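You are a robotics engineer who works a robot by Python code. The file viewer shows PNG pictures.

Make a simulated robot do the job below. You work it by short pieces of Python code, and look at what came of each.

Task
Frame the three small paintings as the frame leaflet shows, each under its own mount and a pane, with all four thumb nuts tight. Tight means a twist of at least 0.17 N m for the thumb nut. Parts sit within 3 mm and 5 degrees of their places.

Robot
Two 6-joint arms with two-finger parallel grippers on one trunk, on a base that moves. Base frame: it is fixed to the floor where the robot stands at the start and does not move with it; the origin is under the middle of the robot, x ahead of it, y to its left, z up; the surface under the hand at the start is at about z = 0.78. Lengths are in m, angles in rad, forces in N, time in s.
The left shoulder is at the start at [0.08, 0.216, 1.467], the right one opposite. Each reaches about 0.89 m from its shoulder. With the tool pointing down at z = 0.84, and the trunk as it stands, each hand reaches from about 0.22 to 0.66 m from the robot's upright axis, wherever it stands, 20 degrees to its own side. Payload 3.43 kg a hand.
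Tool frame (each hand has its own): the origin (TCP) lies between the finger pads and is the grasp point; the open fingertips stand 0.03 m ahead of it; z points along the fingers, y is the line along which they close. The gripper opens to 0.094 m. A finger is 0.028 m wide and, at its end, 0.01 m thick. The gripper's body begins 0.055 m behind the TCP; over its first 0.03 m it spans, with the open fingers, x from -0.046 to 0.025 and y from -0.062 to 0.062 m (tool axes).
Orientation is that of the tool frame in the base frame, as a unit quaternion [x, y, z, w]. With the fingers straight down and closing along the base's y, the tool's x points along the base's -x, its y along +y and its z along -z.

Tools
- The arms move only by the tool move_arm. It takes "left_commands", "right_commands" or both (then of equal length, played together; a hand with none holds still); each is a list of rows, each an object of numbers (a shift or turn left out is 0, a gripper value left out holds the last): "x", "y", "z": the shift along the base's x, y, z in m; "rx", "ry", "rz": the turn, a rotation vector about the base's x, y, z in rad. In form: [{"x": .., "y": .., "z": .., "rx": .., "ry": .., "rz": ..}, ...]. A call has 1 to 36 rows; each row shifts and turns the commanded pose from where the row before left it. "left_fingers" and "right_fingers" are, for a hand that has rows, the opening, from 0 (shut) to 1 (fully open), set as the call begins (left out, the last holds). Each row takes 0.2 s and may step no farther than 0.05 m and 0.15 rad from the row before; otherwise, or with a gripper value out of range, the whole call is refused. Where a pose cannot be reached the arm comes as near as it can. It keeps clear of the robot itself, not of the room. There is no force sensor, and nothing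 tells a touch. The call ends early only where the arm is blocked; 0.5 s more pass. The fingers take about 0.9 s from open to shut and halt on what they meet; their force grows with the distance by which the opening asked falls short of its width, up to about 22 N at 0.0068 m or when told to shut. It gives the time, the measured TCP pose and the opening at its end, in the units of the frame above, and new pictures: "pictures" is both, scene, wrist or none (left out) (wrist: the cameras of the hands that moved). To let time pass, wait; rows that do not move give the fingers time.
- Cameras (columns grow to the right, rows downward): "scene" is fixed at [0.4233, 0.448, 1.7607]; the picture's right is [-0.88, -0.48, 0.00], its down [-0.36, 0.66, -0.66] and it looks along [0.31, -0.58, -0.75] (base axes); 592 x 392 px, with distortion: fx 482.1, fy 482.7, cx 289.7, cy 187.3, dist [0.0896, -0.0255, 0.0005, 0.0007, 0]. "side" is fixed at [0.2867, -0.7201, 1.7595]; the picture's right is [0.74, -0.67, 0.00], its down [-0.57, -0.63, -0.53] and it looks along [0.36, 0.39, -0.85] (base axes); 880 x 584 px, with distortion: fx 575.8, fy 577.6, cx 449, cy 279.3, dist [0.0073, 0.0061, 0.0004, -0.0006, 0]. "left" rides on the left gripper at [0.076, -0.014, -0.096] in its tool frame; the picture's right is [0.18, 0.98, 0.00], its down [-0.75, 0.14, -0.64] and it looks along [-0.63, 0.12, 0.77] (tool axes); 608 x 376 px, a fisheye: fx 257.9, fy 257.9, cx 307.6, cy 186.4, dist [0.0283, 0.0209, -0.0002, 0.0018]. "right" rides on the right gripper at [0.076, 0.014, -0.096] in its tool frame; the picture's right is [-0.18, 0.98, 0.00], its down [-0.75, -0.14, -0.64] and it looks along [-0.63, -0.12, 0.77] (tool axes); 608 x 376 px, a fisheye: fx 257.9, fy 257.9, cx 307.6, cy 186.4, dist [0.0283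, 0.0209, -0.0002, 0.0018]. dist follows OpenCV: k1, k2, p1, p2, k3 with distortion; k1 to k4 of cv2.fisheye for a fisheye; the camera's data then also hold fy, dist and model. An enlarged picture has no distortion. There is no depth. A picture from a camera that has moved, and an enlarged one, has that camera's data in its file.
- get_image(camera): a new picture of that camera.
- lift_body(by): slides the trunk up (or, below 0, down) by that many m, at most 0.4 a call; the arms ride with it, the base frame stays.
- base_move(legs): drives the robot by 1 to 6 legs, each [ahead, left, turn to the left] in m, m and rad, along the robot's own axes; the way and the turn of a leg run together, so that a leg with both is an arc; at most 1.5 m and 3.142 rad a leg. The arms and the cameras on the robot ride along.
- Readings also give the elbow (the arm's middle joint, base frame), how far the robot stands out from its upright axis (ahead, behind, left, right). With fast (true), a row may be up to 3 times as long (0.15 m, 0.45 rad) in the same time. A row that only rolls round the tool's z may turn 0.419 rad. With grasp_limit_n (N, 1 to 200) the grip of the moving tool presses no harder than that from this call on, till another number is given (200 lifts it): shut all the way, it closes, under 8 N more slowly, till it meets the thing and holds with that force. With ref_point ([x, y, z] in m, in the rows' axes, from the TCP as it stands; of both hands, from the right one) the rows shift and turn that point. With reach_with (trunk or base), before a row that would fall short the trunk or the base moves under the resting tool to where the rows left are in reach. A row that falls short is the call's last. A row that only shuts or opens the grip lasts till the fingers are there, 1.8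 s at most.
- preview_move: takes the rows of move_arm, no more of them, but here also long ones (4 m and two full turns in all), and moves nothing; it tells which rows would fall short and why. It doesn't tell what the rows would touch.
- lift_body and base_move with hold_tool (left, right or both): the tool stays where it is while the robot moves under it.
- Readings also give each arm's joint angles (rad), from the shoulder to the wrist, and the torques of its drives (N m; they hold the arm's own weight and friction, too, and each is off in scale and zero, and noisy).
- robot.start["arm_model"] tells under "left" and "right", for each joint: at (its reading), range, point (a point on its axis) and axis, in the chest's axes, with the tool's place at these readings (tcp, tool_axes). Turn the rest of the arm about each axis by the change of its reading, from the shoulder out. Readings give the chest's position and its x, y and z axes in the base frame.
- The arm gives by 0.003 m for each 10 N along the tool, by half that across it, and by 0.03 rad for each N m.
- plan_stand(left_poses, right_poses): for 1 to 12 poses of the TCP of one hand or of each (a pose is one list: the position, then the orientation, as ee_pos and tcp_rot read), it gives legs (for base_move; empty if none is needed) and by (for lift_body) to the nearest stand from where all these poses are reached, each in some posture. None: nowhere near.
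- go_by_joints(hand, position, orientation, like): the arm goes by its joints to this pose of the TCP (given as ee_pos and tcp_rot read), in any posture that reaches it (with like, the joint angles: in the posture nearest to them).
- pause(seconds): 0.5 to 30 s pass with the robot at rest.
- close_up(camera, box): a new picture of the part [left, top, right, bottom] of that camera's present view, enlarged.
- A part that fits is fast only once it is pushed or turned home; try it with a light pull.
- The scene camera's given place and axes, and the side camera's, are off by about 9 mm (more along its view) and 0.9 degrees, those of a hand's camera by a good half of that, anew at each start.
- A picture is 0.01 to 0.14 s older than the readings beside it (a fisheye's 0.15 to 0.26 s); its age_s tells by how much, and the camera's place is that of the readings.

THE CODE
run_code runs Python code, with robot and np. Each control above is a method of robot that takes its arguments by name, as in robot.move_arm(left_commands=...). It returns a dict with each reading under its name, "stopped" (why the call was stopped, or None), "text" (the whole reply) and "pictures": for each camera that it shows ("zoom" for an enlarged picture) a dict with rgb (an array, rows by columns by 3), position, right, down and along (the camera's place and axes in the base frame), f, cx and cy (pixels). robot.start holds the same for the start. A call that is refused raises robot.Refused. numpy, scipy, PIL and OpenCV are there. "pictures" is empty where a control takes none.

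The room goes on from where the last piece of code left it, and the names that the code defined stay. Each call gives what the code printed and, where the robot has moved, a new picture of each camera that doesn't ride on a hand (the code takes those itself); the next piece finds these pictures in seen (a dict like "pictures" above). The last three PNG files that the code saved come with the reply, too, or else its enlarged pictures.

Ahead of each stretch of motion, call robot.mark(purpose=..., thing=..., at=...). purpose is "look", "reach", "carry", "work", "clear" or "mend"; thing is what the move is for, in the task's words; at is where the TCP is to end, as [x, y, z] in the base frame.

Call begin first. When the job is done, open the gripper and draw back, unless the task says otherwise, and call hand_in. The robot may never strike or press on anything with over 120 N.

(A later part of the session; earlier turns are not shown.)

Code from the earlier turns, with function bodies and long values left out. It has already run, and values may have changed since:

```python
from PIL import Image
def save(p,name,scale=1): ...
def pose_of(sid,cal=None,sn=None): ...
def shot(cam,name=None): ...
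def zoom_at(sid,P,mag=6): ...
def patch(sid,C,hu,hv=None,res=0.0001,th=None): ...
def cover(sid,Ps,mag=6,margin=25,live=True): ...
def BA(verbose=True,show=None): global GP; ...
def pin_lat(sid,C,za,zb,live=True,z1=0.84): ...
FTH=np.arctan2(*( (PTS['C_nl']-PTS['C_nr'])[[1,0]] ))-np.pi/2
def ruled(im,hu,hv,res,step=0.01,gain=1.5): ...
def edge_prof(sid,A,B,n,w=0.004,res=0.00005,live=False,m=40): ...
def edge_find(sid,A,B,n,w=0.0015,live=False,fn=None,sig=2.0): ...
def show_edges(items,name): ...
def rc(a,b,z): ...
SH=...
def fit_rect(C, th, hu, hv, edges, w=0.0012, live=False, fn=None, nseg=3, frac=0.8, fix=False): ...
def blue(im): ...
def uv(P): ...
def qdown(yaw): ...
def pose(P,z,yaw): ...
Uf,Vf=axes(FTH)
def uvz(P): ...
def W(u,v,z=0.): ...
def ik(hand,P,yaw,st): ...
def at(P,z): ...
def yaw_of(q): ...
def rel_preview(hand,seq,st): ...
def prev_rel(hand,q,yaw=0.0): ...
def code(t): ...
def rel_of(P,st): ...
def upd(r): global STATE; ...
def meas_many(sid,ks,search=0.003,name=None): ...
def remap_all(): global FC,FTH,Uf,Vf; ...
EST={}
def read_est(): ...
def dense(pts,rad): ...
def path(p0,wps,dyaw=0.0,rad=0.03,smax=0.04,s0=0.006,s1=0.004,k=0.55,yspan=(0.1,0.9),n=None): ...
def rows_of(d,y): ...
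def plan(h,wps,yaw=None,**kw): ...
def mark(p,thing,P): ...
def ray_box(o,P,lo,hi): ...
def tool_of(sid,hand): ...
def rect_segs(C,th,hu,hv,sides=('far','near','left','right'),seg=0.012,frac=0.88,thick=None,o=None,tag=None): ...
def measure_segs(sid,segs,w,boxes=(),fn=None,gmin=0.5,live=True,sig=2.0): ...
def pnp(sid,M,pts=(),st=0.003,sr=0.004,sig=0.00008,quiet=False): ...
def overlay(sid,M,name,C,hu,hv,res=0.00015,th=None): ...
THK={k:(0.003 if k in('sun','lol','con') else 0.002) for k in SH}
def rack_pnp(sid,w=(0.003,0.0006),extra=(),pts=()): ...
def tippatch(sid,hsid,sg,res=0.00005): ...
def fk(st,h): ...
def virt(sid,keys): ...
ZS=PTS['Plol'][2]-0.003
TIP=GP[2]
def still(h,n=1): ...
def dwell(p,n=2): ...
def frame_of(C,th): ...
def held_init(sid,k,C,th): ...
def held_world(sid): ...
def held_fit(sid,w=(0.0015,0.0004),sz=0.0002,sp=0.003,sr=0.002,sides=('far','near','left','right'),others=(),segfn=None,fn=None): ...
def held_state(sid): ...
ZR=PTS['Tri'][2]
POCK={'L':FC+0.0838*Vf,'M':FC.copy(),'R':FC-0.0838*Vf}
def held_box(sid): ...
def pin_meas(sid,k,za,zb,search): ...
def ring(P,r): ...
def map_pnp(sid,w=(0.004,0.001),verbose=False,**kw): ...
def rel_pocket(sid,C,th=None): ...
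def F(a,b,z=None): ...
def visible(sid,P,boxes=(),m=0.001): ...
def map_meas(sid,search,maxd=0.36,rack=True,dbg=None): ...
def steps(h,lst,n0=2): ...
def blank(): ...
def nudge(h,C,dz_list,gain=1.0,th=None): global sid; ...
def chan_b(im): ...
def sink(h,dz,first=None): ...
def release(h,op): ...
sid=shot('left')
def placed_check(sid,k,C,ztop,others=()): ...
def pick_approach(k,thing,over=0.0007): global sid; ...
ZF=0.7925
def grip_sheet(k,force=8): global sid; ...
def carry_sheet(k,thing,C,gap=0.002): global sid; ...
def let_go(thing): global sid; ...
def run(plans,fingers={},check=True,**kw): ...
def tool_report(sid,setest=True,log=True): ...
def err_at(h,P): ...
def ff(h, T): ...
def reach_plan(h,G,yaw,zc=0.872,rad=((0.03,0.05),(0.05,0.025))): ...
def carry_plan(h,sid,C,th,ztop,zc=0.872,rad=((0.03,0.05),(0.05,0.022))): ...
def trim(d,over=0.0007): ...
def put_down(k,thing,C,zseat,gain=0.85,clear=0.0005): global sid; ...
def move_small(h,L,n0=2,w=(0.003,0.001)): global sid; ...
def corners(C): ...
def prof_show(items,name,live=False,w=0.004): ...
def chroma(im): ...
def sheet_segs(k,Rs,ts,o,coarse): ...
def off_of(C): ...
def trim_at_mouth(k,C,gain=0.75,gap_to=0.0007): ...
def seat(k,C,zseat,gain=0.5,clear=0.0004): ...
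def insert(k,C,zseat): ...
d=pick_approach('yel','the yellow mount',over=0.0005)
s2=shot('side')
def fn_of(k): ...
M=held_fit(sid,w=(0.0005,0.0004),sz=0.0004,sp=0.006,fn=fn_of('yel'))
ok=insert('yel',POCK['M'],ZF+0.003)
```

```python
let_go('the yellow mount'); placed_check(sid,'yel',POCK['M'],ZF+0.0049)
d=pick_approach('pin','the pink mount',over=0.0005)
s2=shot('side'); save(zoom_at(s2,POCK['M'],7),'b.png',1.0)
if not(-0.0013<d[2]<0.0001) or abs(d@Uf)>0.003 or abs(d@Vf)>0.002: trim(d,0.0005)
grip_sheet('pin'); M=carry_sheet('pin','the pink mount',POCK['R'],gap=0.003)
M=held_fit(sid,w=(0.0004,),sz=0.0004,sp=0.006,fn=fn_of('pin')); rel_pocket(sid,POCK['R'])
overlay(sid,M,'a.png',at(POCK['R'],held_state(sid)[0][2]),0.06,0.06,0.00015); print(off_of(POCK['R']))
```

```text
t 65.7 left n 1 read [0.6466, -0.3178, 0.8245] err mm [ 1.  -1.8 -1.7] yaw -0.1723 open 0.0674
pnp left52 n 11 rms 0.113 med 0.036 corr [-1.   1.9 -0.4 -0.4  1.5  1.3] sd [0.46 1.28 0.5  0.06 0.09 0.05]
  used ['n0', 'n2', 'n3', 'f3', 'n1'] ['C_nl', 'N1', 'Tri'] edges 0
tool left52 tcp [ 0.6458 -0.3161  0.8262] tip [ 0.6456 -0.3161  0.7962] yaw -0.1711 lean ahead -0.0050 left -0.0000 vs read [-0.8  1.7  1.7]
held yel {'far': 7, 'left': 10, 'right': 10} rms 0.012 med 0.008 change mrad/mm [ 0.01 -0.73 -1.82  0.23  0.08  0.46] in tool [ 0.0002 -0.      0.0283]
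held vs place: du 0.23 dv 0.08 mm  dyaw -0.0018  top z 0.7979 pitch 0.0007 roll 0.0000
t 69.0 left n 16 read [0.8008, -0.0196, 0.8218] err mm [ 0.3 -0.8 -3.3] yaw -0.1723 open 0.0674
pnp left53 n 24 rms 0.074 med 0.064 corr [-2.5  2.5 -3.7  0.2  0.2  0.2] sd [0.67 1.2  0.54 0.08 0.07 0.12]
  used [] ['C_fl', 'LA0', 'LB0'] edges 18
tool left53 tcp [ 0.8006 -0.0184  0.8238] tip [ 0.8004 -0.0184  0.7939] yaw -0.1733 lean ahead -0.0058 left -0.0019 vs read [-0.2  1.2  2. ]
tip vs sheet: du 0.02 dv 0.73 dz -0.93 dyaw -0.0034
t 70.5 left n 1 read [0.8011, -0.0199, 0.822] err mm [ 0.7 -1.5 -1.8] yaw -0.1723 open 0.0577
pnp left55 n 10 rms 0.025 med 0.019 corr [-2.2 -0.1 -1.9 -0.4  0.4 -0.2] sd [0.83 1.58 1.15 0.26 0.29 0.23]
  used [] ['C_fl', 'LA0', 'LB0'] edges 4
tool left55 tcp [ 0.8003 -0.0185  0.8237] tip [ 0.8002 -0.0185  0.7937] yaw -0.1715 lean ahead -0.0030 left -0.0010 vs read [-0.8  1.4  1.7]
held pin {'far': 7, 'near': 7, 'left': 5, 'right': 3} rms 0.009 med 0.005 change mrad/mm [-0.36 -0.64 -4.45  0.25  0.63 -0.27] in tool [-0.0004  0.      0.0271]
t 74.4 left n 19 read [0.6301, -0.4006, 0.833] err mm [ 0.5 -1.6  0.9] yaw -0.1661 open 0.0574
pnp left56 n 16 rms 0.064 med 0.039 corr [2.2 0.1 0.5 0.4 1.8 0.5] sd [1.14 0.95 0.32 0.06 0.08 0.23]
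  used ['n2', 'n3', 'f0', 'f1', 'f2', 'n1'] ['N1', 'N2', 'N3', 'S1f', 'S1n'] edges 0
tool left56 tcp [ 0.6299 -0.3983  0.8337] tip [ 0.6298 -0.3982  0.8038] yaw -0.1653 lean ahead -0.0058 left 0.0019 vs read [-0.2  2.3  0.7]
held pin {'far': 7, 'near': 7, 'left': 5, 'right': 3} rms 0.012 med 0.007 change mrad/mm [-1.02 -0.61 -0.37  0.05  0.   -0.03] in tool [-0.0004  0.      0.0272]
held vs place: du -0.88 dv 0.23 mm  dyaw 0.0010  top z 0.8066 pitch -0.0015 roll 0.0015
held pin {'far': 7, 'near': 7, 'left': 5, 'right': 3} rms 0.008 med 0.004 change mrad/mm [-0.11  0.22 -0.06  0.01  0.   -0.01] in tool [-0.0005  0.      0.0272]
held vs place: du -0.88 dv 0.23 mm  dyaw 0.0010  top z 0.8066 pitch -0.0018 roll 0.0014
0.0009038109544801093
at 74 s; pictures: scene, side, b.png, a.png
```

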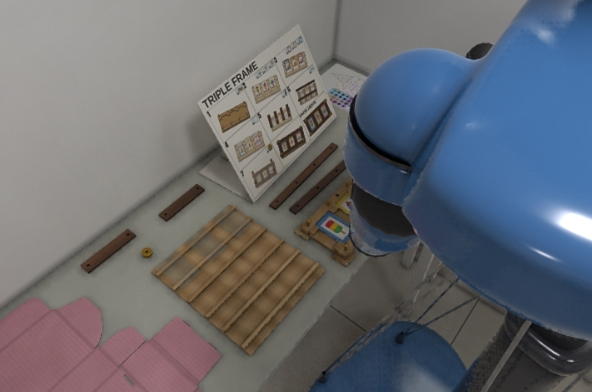

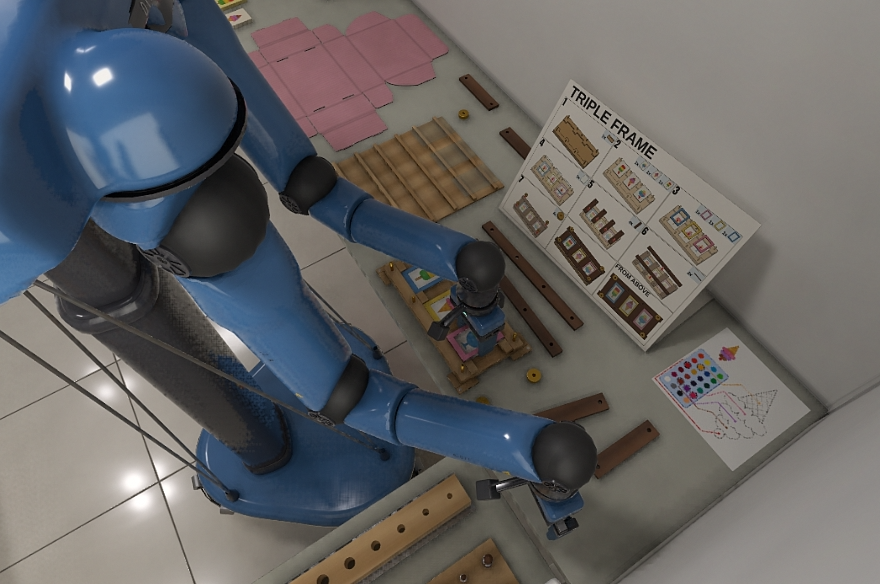

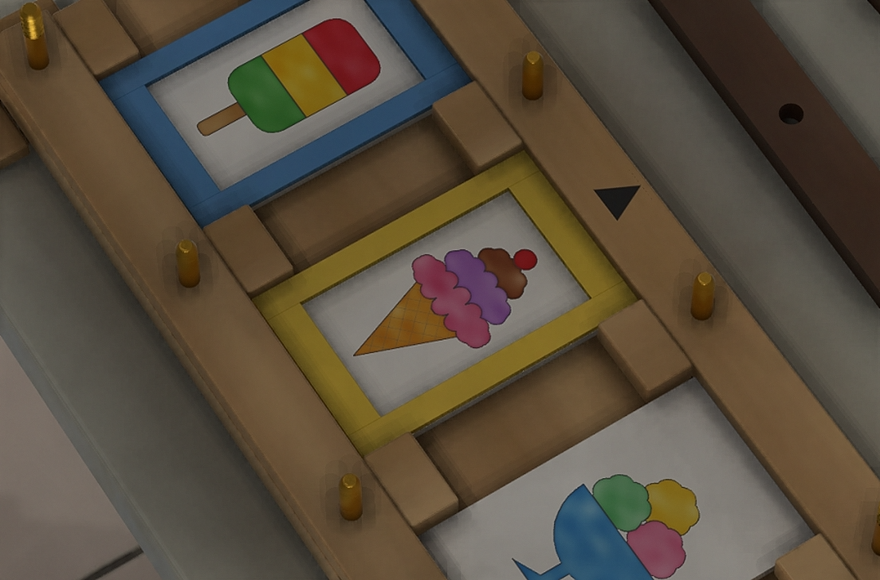

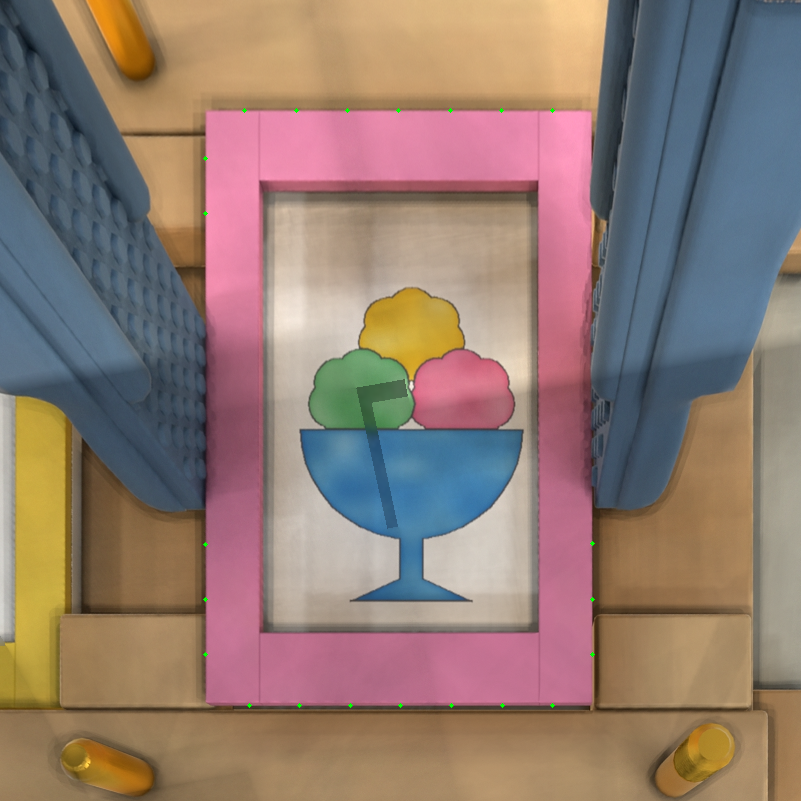

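```python
ok=insert('pin',POCK['R'],ZF+0.003); print(ok)
```

```text
t 75.3 left n 4 read [0.6318, -0.4008, 0.829] err mm [ 1.4 -2.3 -2.4] yaw -0.1661 open 0.0574
pnp left57 n 16 rms 0.143 med 0.039 corr [ 0.   1.4 -0.4  0.3  1.7  0.7] sd [1.11 0.94 0.34 0.06 0.08 0.23]
  used ['n2', 'n3', 'f0', 'f1', 'f2', 'n1'] ['N1', 'N2', 'N3', 'S1f', 'S1n'] edges 0
tool left57 tcp [ 0.6311 -0.3995  0.8317] tip [ 0.631  -0.3994  0.8017] yaw -0.1655 lean ahead -0.0039 left -0.0002 vs read [-0.7  1.3  2.7]
cmd [ 0.66 -0.17 -2.31] 0.0000 got [ 1.42 -0.98 -2.01] -0.0002 [-0.925, 0.4, 0.0, 1.286, 0.002, -1.688, 1.1] [-0.61, 15.23, 0.7, 7.77, 0.1, -0.25, 0.01]
held pin {'far': 7, 'near': 7, 'left': 5, 'right': 3} rms 0.011 med 0.007 change mrad/mm [-0.01  0.02  0.22 -0.01 -0.    0.02] in tool [-0.0004  0.      0.0272]
held vs place: du 0.53 dv -0.75 mm  dyaw 0.0010  top z 0.8046 pitch 0.0001 roll -0.0007
t 76.2 left n 4 read [0.6317, -0.4006, 0.8289] err mm [ 1.  -1.8 -2.4] yaw -0.1661 open 0.0574
pnp left58 n 16 rms 0.129 med 0.029 corr [ 0.7  0.8  0.  -0.   2.1  0.1] sd [0.94 0.87 0.35 0.05 0.09 0.2 ]
  used ['n2', 'n3', 'f0', 'f1', 'f2', 'n1'] ['N1', 'N2', 'N3', 'S1f', 'S1n'] edges 0
tool left58 tcp [ 0.6308 -0.399   0.8311] tip [ 0.6307 -0.3989  0.8011] yaw -0.1651 lean ahead -0.0036 left 0.0010 vs read [-0.9  1.6  2.2]
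cmd [-0.4   0.56 -0.42] 0.0000 got [-0.38  0.48 -0.66] 0.0004 [-0.925, 0.4, 0.0, 1.286, 0.002, -1.688, 1.1] [-0.43, 15.93, 0.78, 7.71, 0.09, -0.21, 0.02]
held pin {'far': 7, 'near': 7, 'left': 5, 'right': 3} rms 0.010 med 0.008 change mrad/mm [-0.06  0.16  0.01  0.01  0.   -0.01] in tool [-0.0005  0.      0.0272]
held vs place: du 0.16 dv -0.27 mm  dyaw 0.0014  top z 0.8039 pitch 0.0002 roll 0.0005
t 77.7 left n 6 read [0.6307, -0.399, 0.8251] err mm [ 0.  -0.2 -0.8] yaw -0.1661 open 0.0574
pnp left59 n 14 rms 0.055 med 0.039 corr [ 0.2 -0.7  0.1  0.2  1.   1.9] sd [0.97 0.89 0.35 0.05 0.1  0.2 ]
  used ['n2', 'n3', 'f0', 'n1'] ['N1', 'N2', 'N3', 'S1f', 'S1n'] edges 0
tool left59 tcp [ 0.6305 -0.3981  0.8263] tip [ 0.6304 -0.3981  0.7963] yaw -0.1654 lean ahead -0.0037 left -0.0002 vs read [-0.2  0.9  1.2]
cmd [-0.08  0.14 -5.18] 0.0000 got [-0.5   0.78 -4.79] -0.0003 [-0.927, 0.396, 0.0, 1.276, 0.002, -1.674, 1.1] [-0.23, 15.51, 0.72, 7.23, 0.06, -0.16, -0.02]
held pin {'far': 7, 'left': 5, 'right': 3} rms 0.021 med 0.011 change mrad/mm [-1.07  0.61 -0.9   0.02 -0.02 -0.01] in tool [-0.0005 -0.      0.0272]
held vs place: du -0.32 dv 0.50 mm  dyaw 0.0002  top z 0.7991 pitch -0.0005 roll -0.0018
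True
at 78 s; pictures: scene, side, a.png
```

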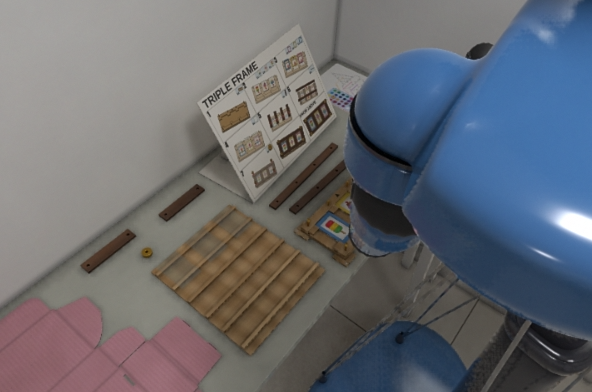

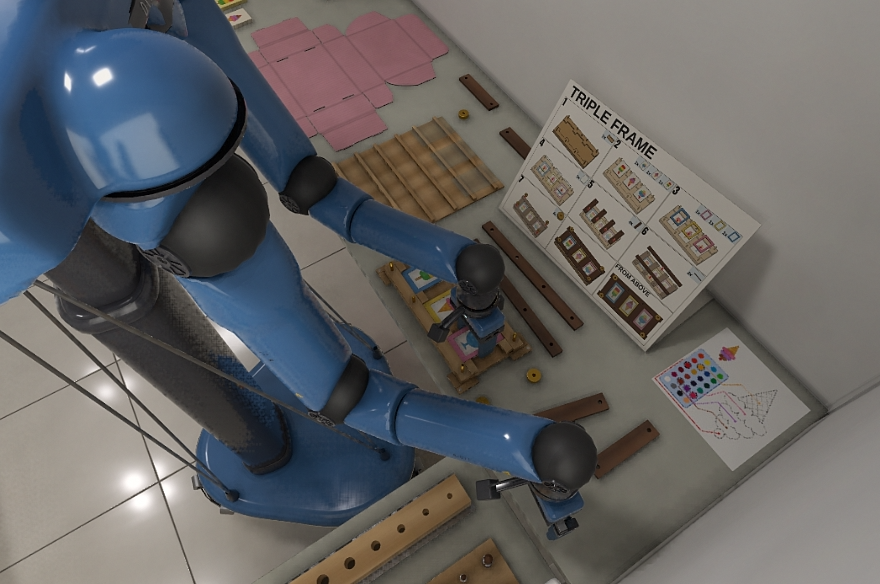

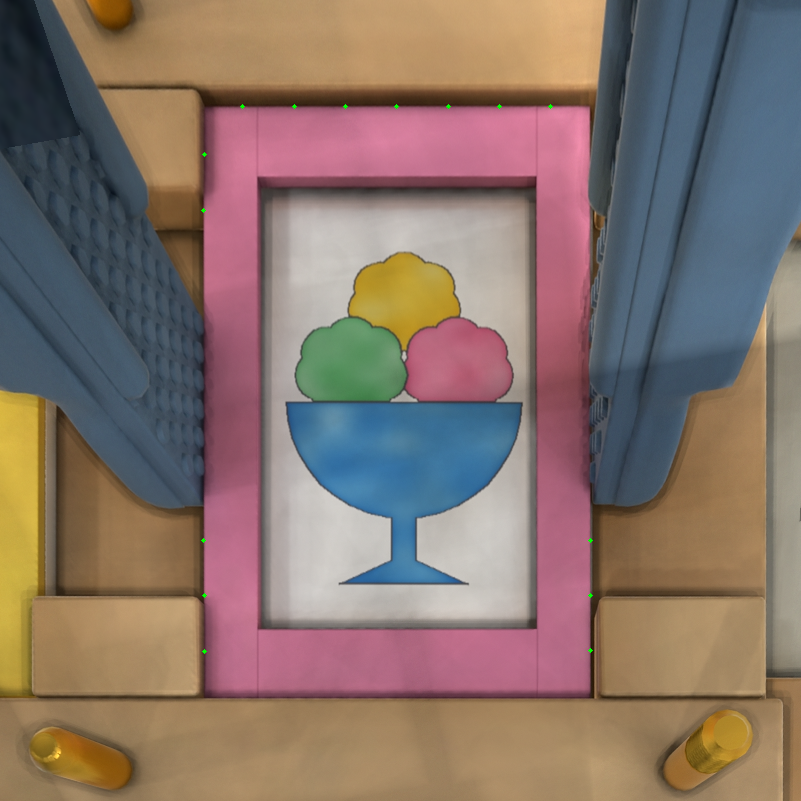

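```python
let_go('the pink mount'); placed_check(sid,'pin',POCK['R'],ZF+0.0049)
d=pick_approach('g2','the first pane',over=0.0005)
s2=shot('side'); save(zoom_at(s2,POCK['M'],4.5),'b.png',1.0)
C=SH['g2']; cover(sid,[C+a*Uf+b*Vf for a in(-0.045,0,0.045) for b in(-0.03,0,0.03,0.06,0.1)])
Image.fromarray(ruled(patch(sid,C+0.035*Vf,0.055,0.095,0.00015,FTH)[0],0.055,0.095,0.00015,gain=1.6)).save('a.png')
C1=SH['g1']
prof_show([(sid,C-0.04445*Uf-0.02*Vf,C-0.04445*Uf+0.02*Vf,-Uf,'near'),(sid,C+0.04445*Uf-0.02*Vf,C+0.04445*Uf+0.02*Vf,Uf,'far'),(sid,C1-0.029*Vf-0.043*Uf,C1-0.029*Vf-0.034*Uf,-Vf,'g1 right'),(sid,C1+0.029*Vf-0.02*Uf,C1+0.029*Vf+0.0*Uf,Vf,'g1 left')],'c.png',live=True)
o=pose_of(sid)[1];print((o-C)@Uf,(o-C)@Vf,o[2]-C[2])
```

```text
t 78.5 left n 1 read [0.6308, -0.399, 0.8246] err mm [ 0.4 -0.9 -1.7] yaw -0.1661 open 0.0677
pnp left60 n 14 rms 0.056 med 0.043 corr [-0.2 -0.9 -0.3  0.2  1.1  2.3] sd [0.96 0.9  0.35 0.05 0.1  0.2 ]
  used ['n2', 'n3', 'f0', 'n1'] ['N1', 'N2', 'N3', 'S1f', 'S1n'] edges 0
tool left60 tcp [ 0.6305 -0.3981  0.8262] tip [ 0.6304 -0.3981  0.7962] yaw -0.1658 lean ahead -0.0037 left -0.0003 vs read [-0.3  0.9  1.6]
held pin {'far': 7, 'left': 10, 'right': 10} rms 0.018 med 0.008 change mrad/mm [-0.69 -0.79 -0.15 -0.38  0.44  0.54] in tool [-0.0004 -0.0001  0.0282]
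held vs place: du -0.38 dv 0.44 mm  dyaw -0.0001  top z 0.7979 pitch 0.0008 roll -0.0007
t 82.2 left n 18 read [0.8952, -0.1227, 0.8239] err mm [ 0.2 -1.8 -1.1] yaw -0.1661 open 0.0677
pnp left61 n 38 rms 0.117 med 0.042 corr [-0.8  5.  -2.  -1.   1.2  0.8] sd [0.63 1.67 0.33 0.05 0.04 0.11]
  used [] ['LB0'] edges 36
tool left61 tcp [ 0.8958 -0.1218  0.8243] tip [ 0.8956 -0.1218  0.7943] yaw -0.1670 lean ahead -0.0074 left -0.0015 vs read [0.6 0.9 0.4]
tip vs sheet: du 1.08 dv -0.38 dz -0.46 dyaw 0.0025
-0.07344717754629154 -0.017905235601796035 0.12632043963132844
at 82 s; pictures: scene, side, b.png, a.png, c.png
```

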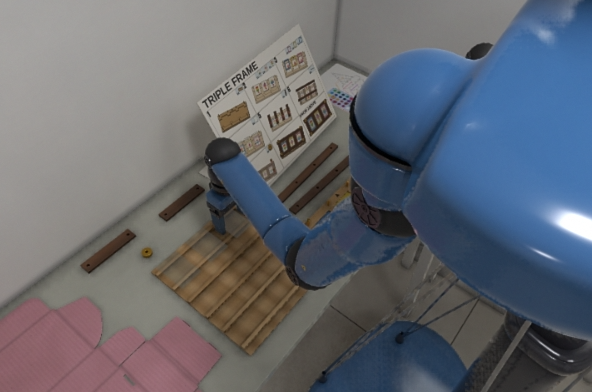

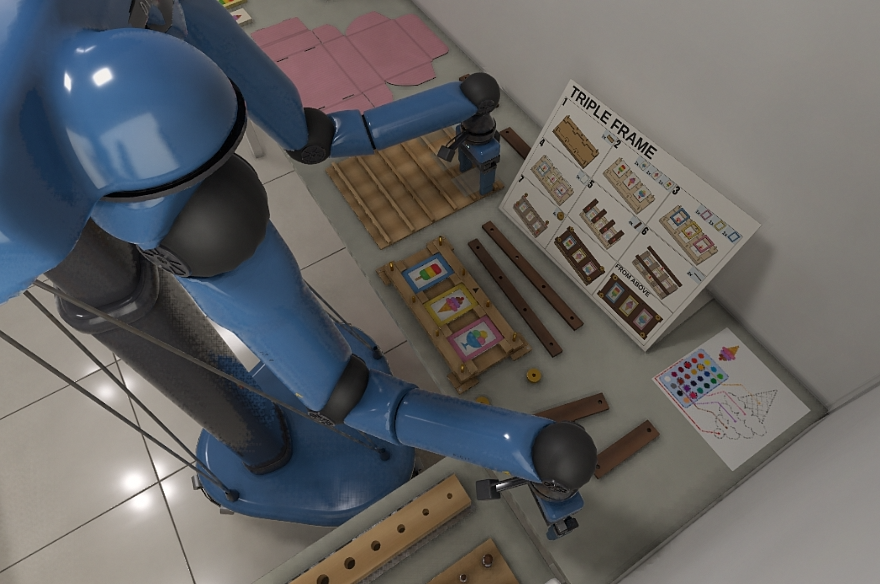

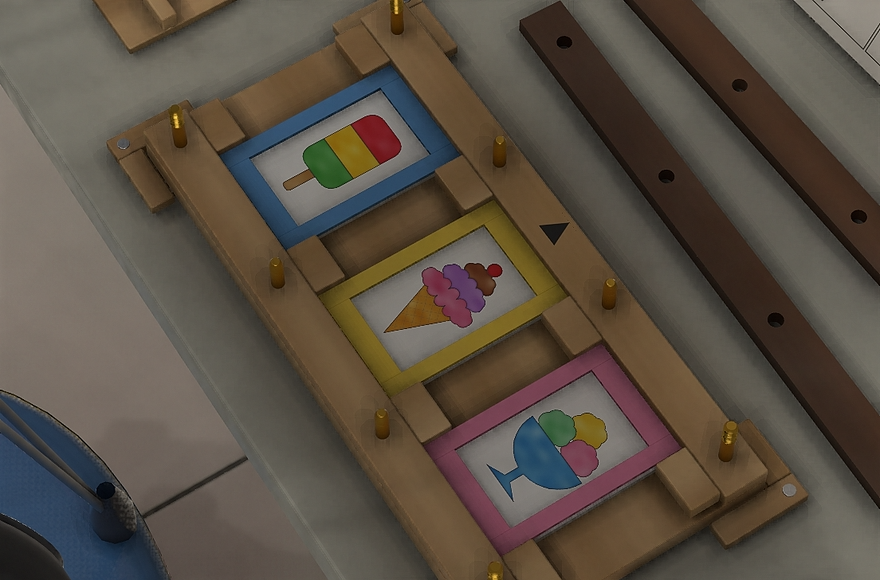

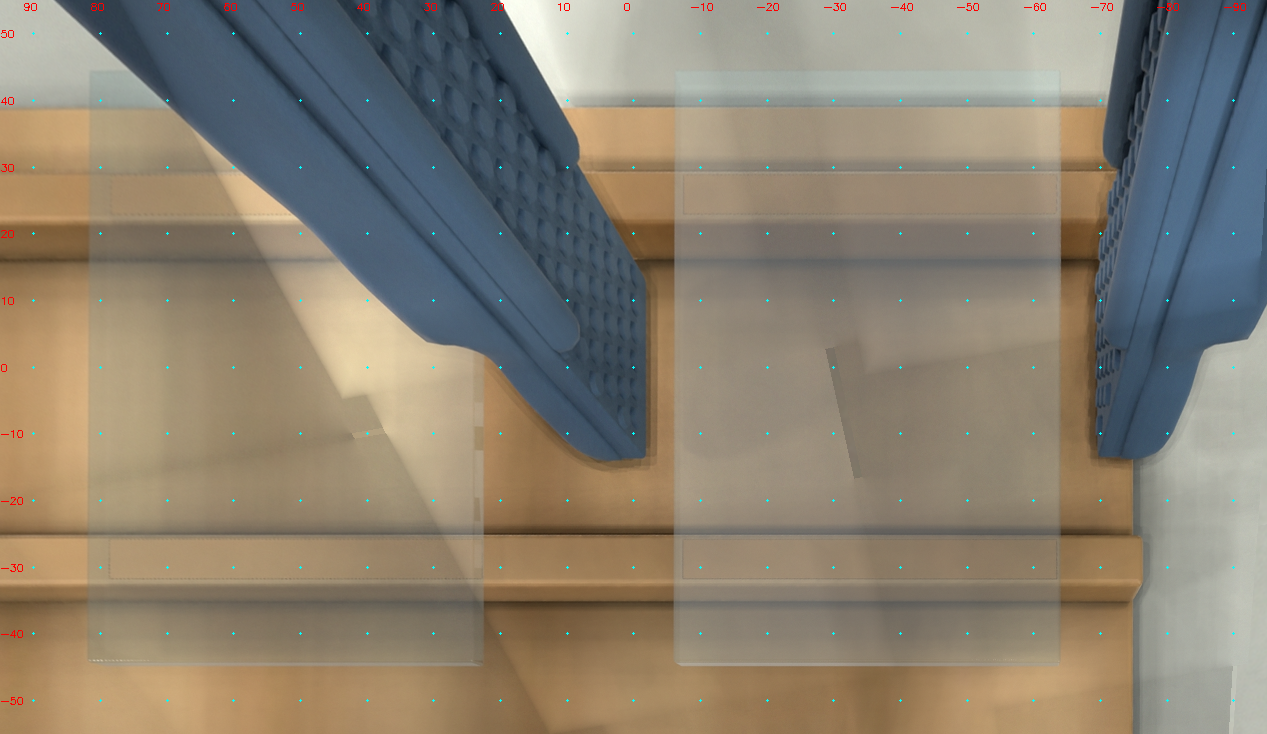

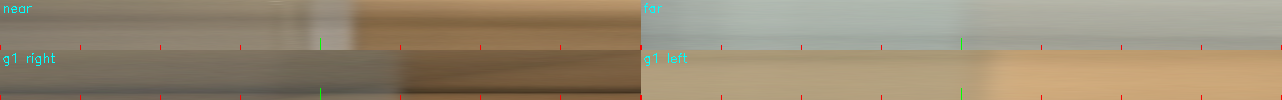

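```python
for k in('g0','g1','g2'): THK[k]=0.0023; SH[k][2]=ZS+0.0023
grip_sheet('g2'); M=carry_sheet('g2','the first pane',POCK['R'],gap=0.003)
cover(sid,[POCK['R']+a*Uf+b*Vf for a in(-0.045,0,0.045) for b in(-0.03,0,0.03)])
overlay(sid,M,'a.png',at(POCK['R'],held_state(sid)[0][2]),0.06,0.06,0.00012); print(off_of(POCK['R']))
```

```text
t 83.8 left n 1 read [0.8947, -0.1225, 0.824] err mm [-0.9 -0.7 -0.3] yaw -0.1661 open 0.0578
pnp left63 n 24 rms 0.035 med 0.012 corr [-0.8  1.9 -1.7 -1.4  0.9  0.6] sd [0.59 1.16 0.34 0.06 0.08 0.06]
  used [] ['LB0'] edges 22
tool left63 tcp [ 0.8949 -0.122   0.8241] tip [ 0.8948 -0.122   0.7942] yaw -0.1667 lean ahead -0.0051 left -0.0001 vs read [0.2 0.5 0.1]
held g2 {'far': 7, 'near': 7, 'left': 5, 'right': 3} rms 0.011 med 0.009 change mrad/mm [-1.75 -0.83  3.13 -0.58 -0.59  0.35] in tool [0.0009 0.     0.0267]
t 87.5 left n 18 read [0.6317, -0.4008, 0.8319] err mm [ 0.3 -0.8 -1.2] yaw -0.1683 open 0.0573
pnp left64 n 16 rms 0.128 med 0.031 corr [ 0.7  1.9 -0.   0.   0.5 -1.2] sd [1.17 0.97 0.34 0.06 0.08 0.24]
  used ['n2', 'n3', 'f0', 'f1', 'f2', 'n1'] ['N1', 'N2', 'N3', 'S1f', 'S1n'] edges 0
tool left64 tcp [ 0.6312 -0.3991  0.8331] tip [ 0.6311 -0.399   0.8031] yaw -0.1660 lean ahead -0.0047 left 0.0021 vs read [-0.5  1.7  1.2]
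held g2 {'far': 7, 'near': 7, 'left': 5, 'right': 3} rms 0.016 med 0.010 change mrad/mm [-0.49 -0.14 -0.42 -0.04 -0.02  0.08] in tool [0.0009 0.     0.0266]
held vs place: du -0.90 dv -0.29 mm  dyaw 0.0033  top z 0.8065 pitch 0.0013 roll -0.0001
0.0009947847793982966
at 88 s; pictures: scene, side, a.png
```

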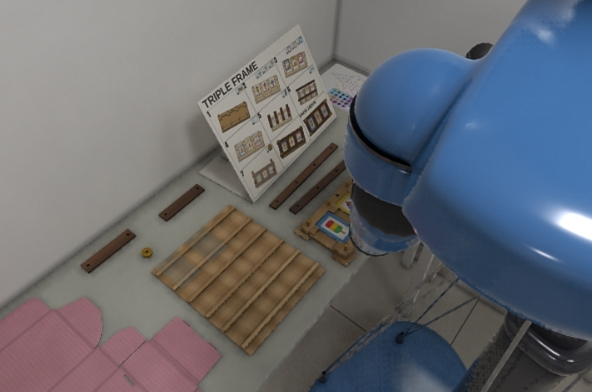

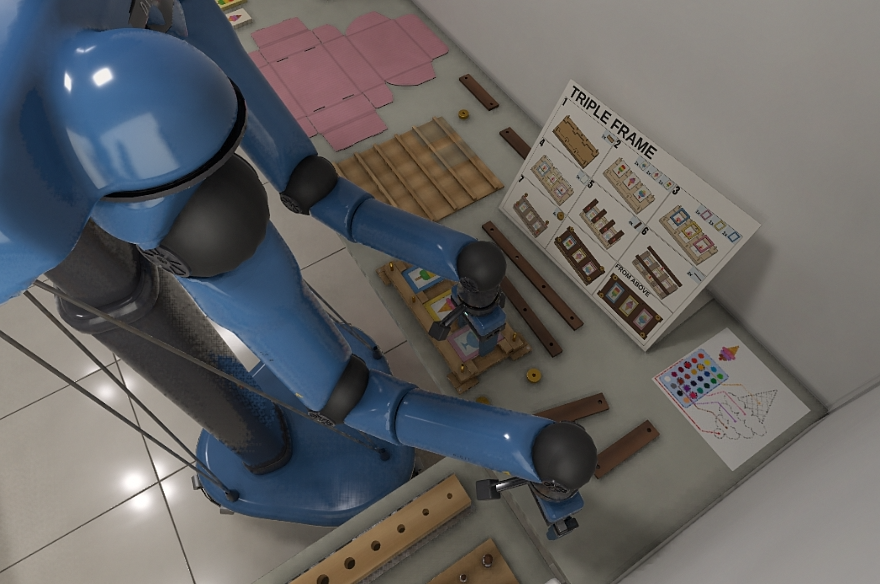

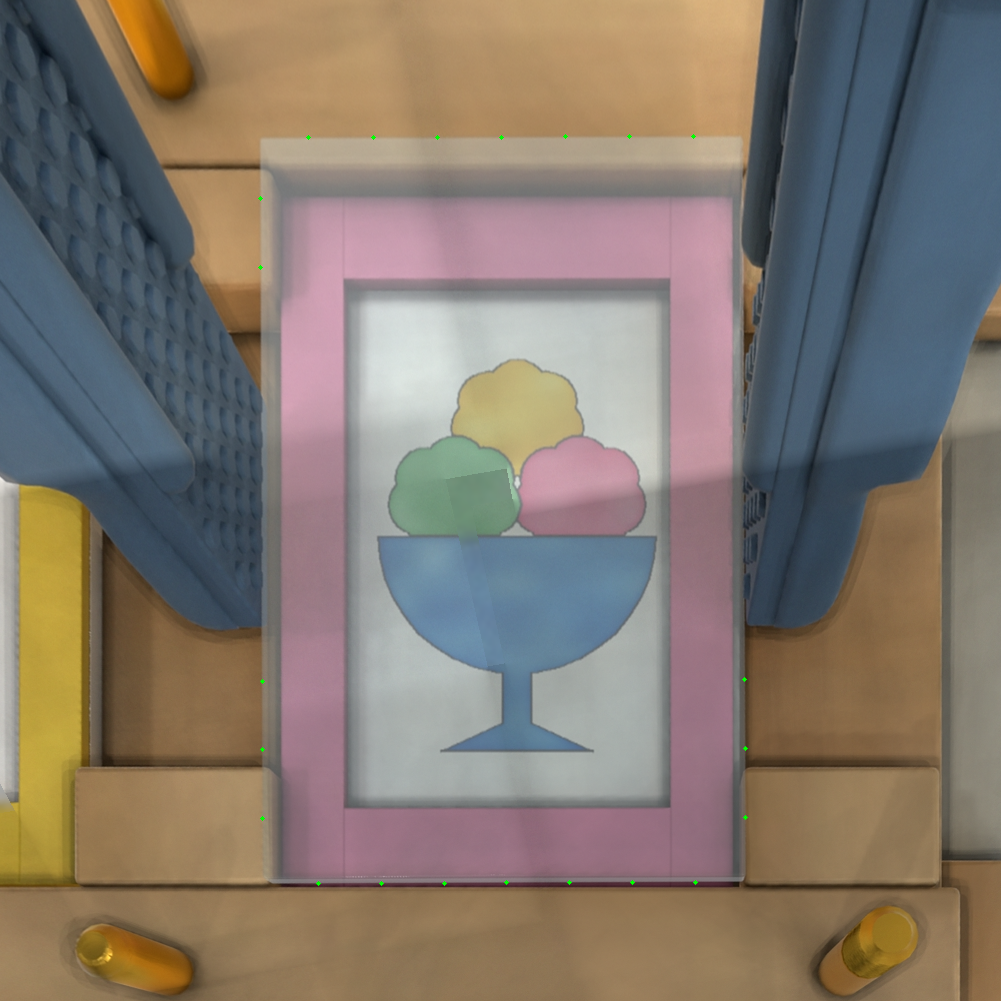

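```python
ZM=0.7976
ok=insert('g2',POCK['R'],ZM); print(ok)
```

```text
t 88.4 left n 4 read [0.6323, -0.4005, 0.8307] err mm [ 0.5 -1.6 -0.5] yaw -0.1683 open 0.0573
pnp left65 n 16 rms 0.122 med 0.034 corr [ 0.6  0.5 -0.6  0.6  0.4  1.1] sd [1.05 0.91 0.33 0.06 0.08 0.21]
  used ['n2', 'n3', 'f0', 'f1', 'f2', 'n1'] ['N1', 'N2', 'N3', 'S1f', 'S1n'] edges 0
tool left65 tcp [ 0.6316 -0.3992  0.8319] tip [ 0.6315 -0.3991  0.8019] yaw -0.1659 lean ahead -0.0048 left 0.0014 vs read [-0.7  1.3  1.2]
cmd [ 0.67  0.22 -1.88] 0.0000 got [ 0.46 -0.02 -1.19] 0.0000 [-0.925, 0.401, 0.0, 1.285, 0.002, -1.689, 1.098] [-0.27, 15.89, 0.62, 7.64, 0.04, -0.25, 0.02]
held g2 {'far': 7, 'near': 7, 'left': 5, 'right': 3} rms 0.013 med 0.010 change mrad/mm [-0.29  0.28 -0.14  0.02 -0.01 -0.01] in tool [0.0009 0.     0.0266]
held vs place: du -0.42 dv -0.32 mm  dyaw 0.0032  top z 0.8053 pitch 0.0010 roll -0.0010
t 89.3 left n 4 read [0.6323, -0.3991, 0.8298] err mm [ 0.4 -0.2 -1.4] yaw -0.1683 open 0.0573
pnp left66 n 16 rms 0.124 med 0.046 corr [-0.2 -0.3 -0.5  0.2  1.1  1.6] sd [1.09 0.95 0.34 0.06 0.08 0.22]
  used ['n2', 'n3', 'f0', 'f1', 'f2', 'n1'] ['N1', 'N2', 'N3', 'S1f', 'S1n'] edges 0
tool left66 tcp [ 0.6322 -0.398   0.8313] tip [ 0.6321 -0.3979  0.8013] yaw -0.1661 lean ahead -0.0053 left 0.0013 vs read [-0.1  1.1  1.5]
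cmd [ 0.32  0.24 -0.67] 0.0000 got [ 0.35  1.24 -0.64] -0.0001 [-0.923, 0.4, 0.0, 1.288, 0.002, -1.689, 1.096] [-0.66, 16.07, 0.81, 7.62, 0.04, -0.19, 0.0]
held g2 {'far': 7, 'near': 7, 'left': 5, 'right': 3} rms 0.065 med 0.011 change mrad/mm [ 0.06  2.25  1.12 -0.04 -0.08  0.16] in tool [ 0.001  -0.0001  0.0265]
held vs place: du -0.11 dv 0.83 mm  dyaw 0.0042  top z 0.8048 pitch -0.0017 roll -0.0010
not centred
False
at 89 s; pictures: scene, side, 1141_zoom.png, 1142_zoom.png, 1143_zoom.png
```

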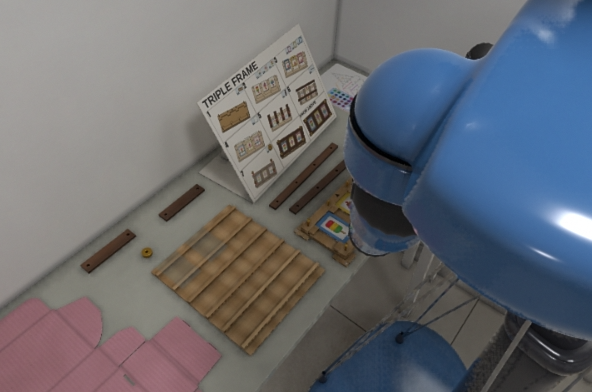

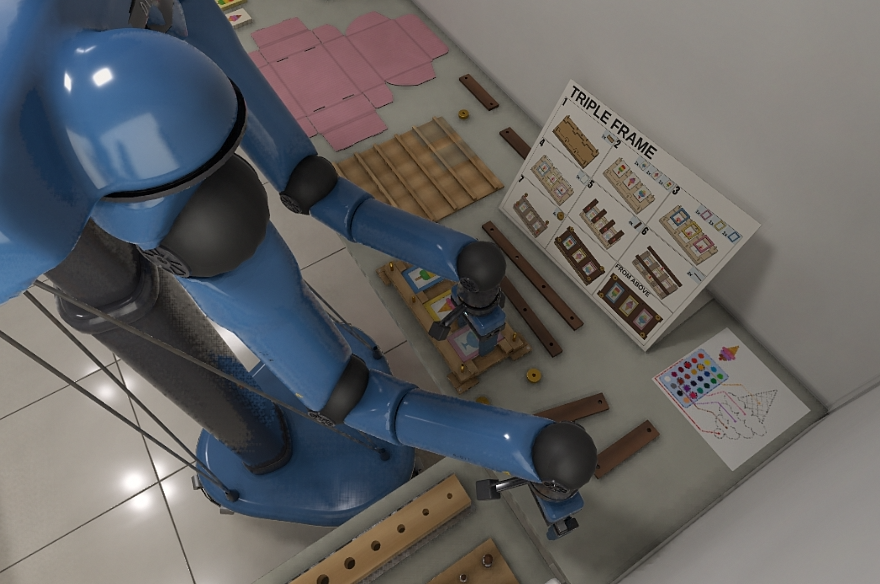

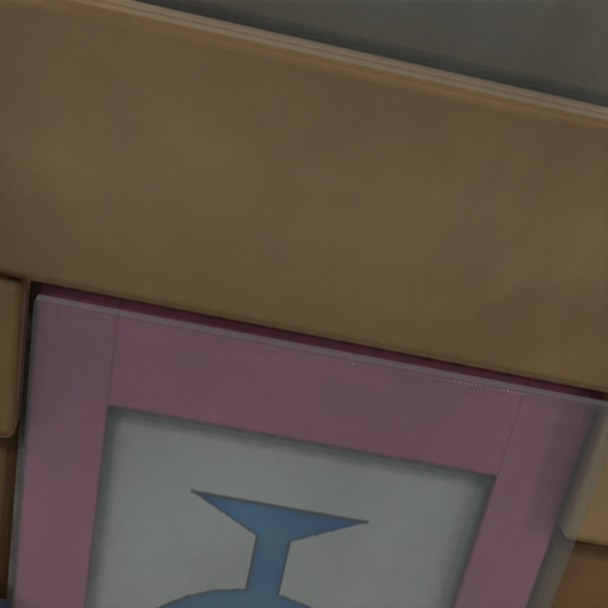

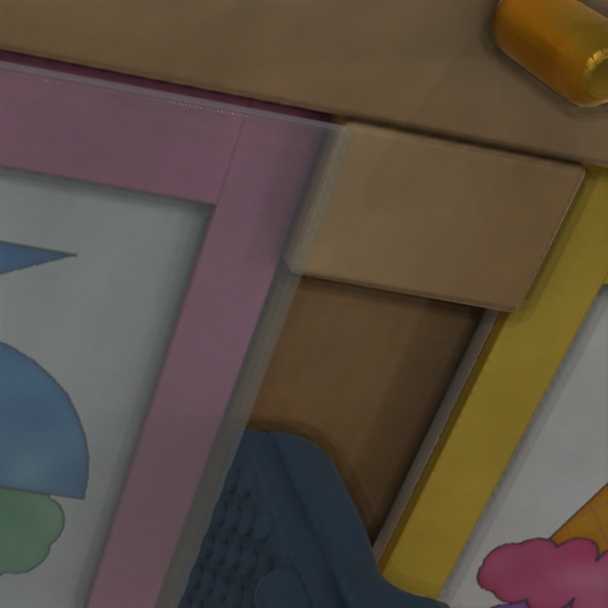

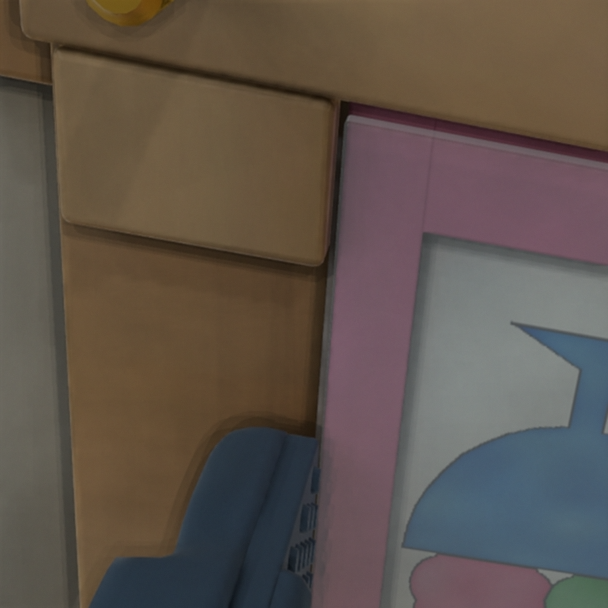

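```python
move_small('left',[[0.2,-0.42,-0.5]])
M=held_fit(sid,w=(0.0004,),sz=0.0001,sp=0.002,sr=0.001,fn=blue); rel_pocket(sid,POCK['R']); print(off_of(POCK['R']))
ok=False
if off_of(POCK['R'])<0.00056: ok=seat('g2',POCK['R'],ZM,gain=0.3)
else: blank()
print(ok)
```

```text
t 90.0 left n 3 read [0.6326, -0.4003, 0.8294] err mm [ 0.4 -1.9 -1.4] yaw -0.1683 open 0.0573
pnp left67 n 16 rms 0.136 med 0.038 corr [ 0.2 -0.6 -0.2  0.5  2.1  0.5] sd [1.   0.89 0.34 0.06 0.08 0.21]
  used ['n2', 'n3', 'f0', 'f1', 'f2', 'n1'] ['N1', 'N2', 'N3', 'S1f', 'S1n'] edges 0
tool left67 tcp [ 0.6328 -0.3993  0.831 ] tip [ 0.6327 -0.3993  0.801 ] yaw -0.1660 lean ahead -0.0047 left 0.0007 vs read [0.2 1.  1.6]
cmd [ 0.2  -0.42 -0.5 ] 0.0000 got [ 0.87 -1.25 -0.28] 0.0000 [-0.922, 0.403, 0.0, 1.281, 0.002, -1.686, 1.096] [-0.36, 15.27, 0.66, 8.0, 0.08, -0.25, -0.01]
held g2 {'far': 7, 'near': 7, 'left': 5, 'right': 3} rms 0.018 med 0.007 change mrad/mm [-0.   -1.16 -1.05  0.05  0.06 -0.12] in tool [ 0.0009 -0.      0.0266]
held vs place: du 0.80 dv -0.35 mm  dyaw 0.0032  top z 0.8044 pitch 0.0000 roll -0.0017
0.0008956854447700958
False
at 90 s; pictures: scene, side, z.png
```

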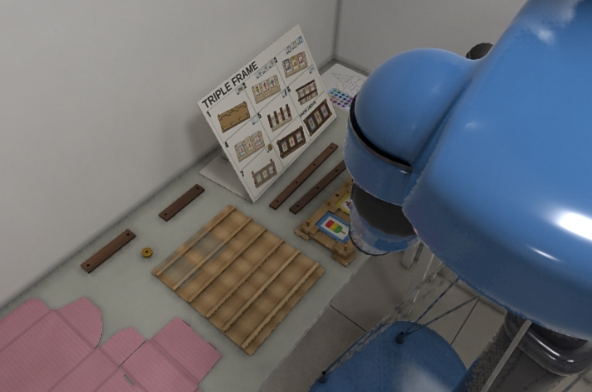

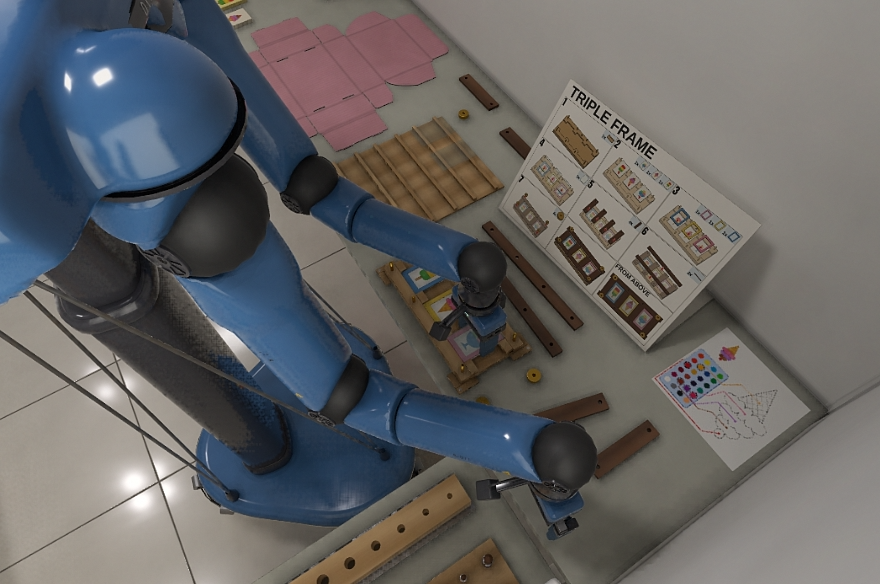

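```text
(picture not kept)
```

```python
move_small('left',[[-0.42,0.15,-0.3],[0,0,-1.3]])
M=held_fit(sid,w=(0.0004,),sz=0.0001,sp=0.004,sr=0.004,fn=blue,sides=('far','left','right')); rel_pocket(sid,POCK['R']); corners(POCK['R'])
overlay(sid,M,'a.png',at(POCK['R'],held_state(sid)[0][2]),0.06,0.06,0.00015)
```

```text
t 90.9 left n 4 read [0.634, -0.4008, 0.8281] err mm [ 1.7 -1.7 -1.3] yaw -0.1641 open 0.0573
pnp left68 n 16 rms 0.130 med 0.041 corr [-0.3 -0.1  0.8 -0.6  1.8 -0.1] sd [1.17 0.94 0.33 0.06 0.08 0.24]
  used ['n2', 'n3', 'f0', 'f1', 'f2', 'n1'] ['N1', 'N2', 'N3', 'S1f', 'S1n'] edges 0
tool left68 tcp [ 0.6328 -0.3992  0.8302] tip [ 0.6327 -0.3992  0.8002] yaw -0.1658 lean ahead -0.0027 left 0.0013 vs read [-1.2  1.6  2.1]
cmd [-0.42  0.15 -1.6 ] 0.0000 got [-0.02  0.11 -0.82] 0.0003 [-0.923, 0.403, 0.0, 1.278, 0.0, -1.682, 1.098] [-0.5, 14.83, 0.63, 7.37, 0.1, -0.14, 0.05]
held g2 {'far': 7, 'left': 5, 'right': 3} rms 0.018 med 0.009 change mrad/mm [ 0.21 -3.71  1.17  0.17  0.05 -0.05] in tool [0.0007 0.     0.0267]
held vs place: du 0.95 dv -0.20 mm  dyaw 0.0046  top z 0.8035 pitch 0.0057 roll -0.0009
  corner u 45.33 v 29.01 z-ZR -0.09
  corner u 45.60 v -28.99 z-ZR -0.04
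  corner u -43.67 v 28.60 z-ZR -0.60
  corner u -43.40 v -29.40 z-ZR -0.55
at 91 s; pictures: scene, side, a.png
```

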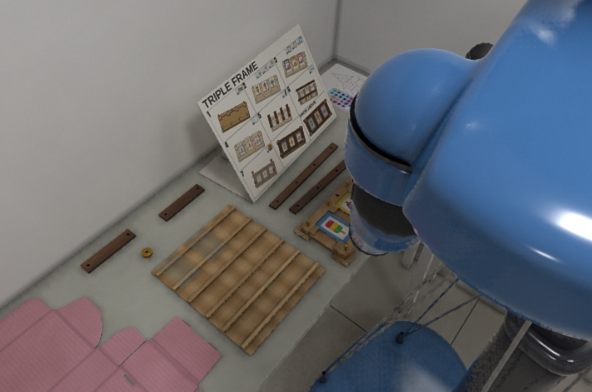

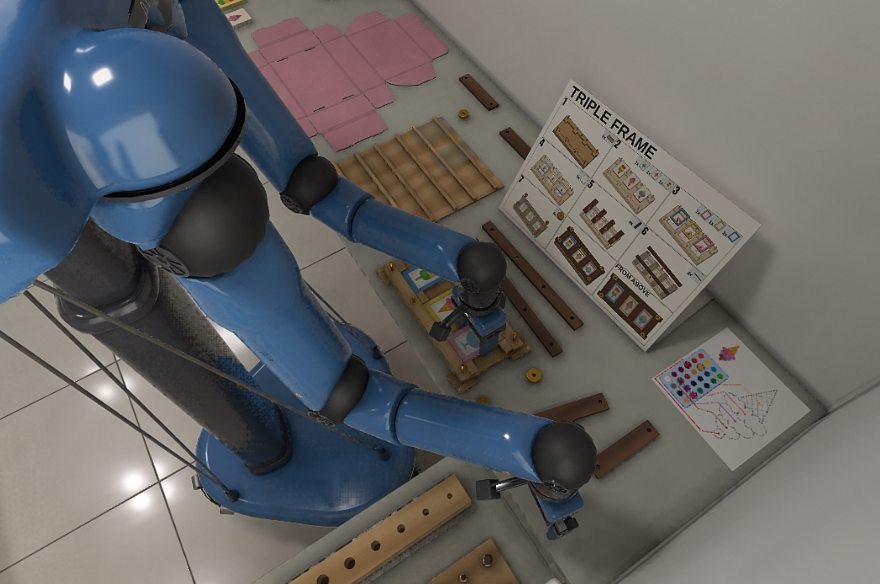

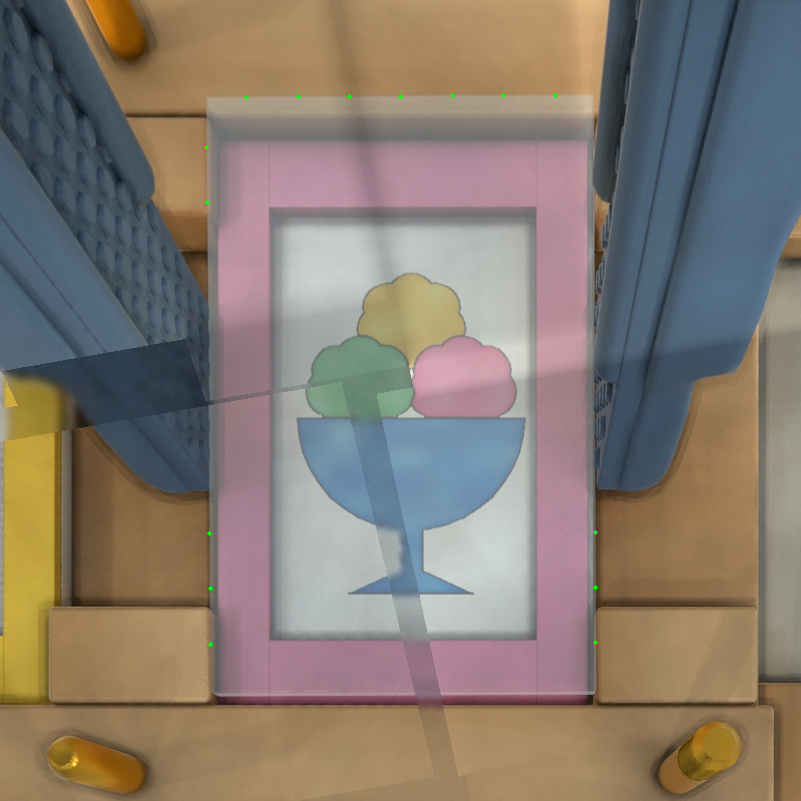

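```python
move_small('left',[[-0.7,0.05,0.0],[0,0,0],[0,0,-0.7]])
M=held_fit(sid,w=(0.0005,0.0004),sz=0.0001,sp=0.006,sr=0.004,fn=blue,sides=('far','left','right')); rel_pocket(sid,POCK['R']); corners(POCK['R'])
overlay(sid,M,'a.png',at(POCK['R'],held_state(sid)[0][2]),0.06,0.06,0.00015)
```

```text
t 92.0 left n 5 read [0.6317, -0.3997, 0.826] err mm [-0.3 -0.7 -3.5] yaw -0.1661 open 0.0573
pnp left69 n 14 rms 0.157 med 0.042 corr [ 0.6 -0.1  0.4 -0.4  1.1  1.6] sd [0.95 0.92 0.39 0.06 0.11 0.21]
  used ['n2', 'n3', 'f0', 'n1'] ['N1', 'N2', 'N3', 'S1f', 'S1n'] edges 0
tool left69 tcp [ 0.6317 -0.3989  0.828 ] tip [ 0.6315 -0.3988  0.798 ] yaw -0.1663 lean ahead -0.0044 left 0.0014 vs read [-0.   0.8  2. ]
cmd [-0.7   0.05 -0.7 ] 0.0000 got [-1.21  0.16 -2.18] -0.0005 [-0.925, 0.401, 0.0, 1.274, 0.002, -1.679, 1.098] [-0.34, 15.86, 0.4, 8.02, 0.06, -0.24, 0.03]
held g2 {'far': 7, 'left': 5, 'right': 3} rms 0.013 med 0.005 change mrad/mm [ 2.21 -3.86  1.62  0.07  0.01  0.01] in tool [0.0007 0.     0.0267]
held vs place: du -0.18 dv -0.03 mm  dyaw 0.0057  top z 0.8013 pitch 0.0079 roll 0.0015
  corner u 44.17 v 29.23 z-ZR -2.10
  corner u 44.50 v -28.77 z-ZR -2.18
  corner u -44.83 v 28.72 z-ZR -2.80
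  corner u -44.49 v -29.28 z-ZR -2.88
at 92 s; pictures: scene, side, a.png
```

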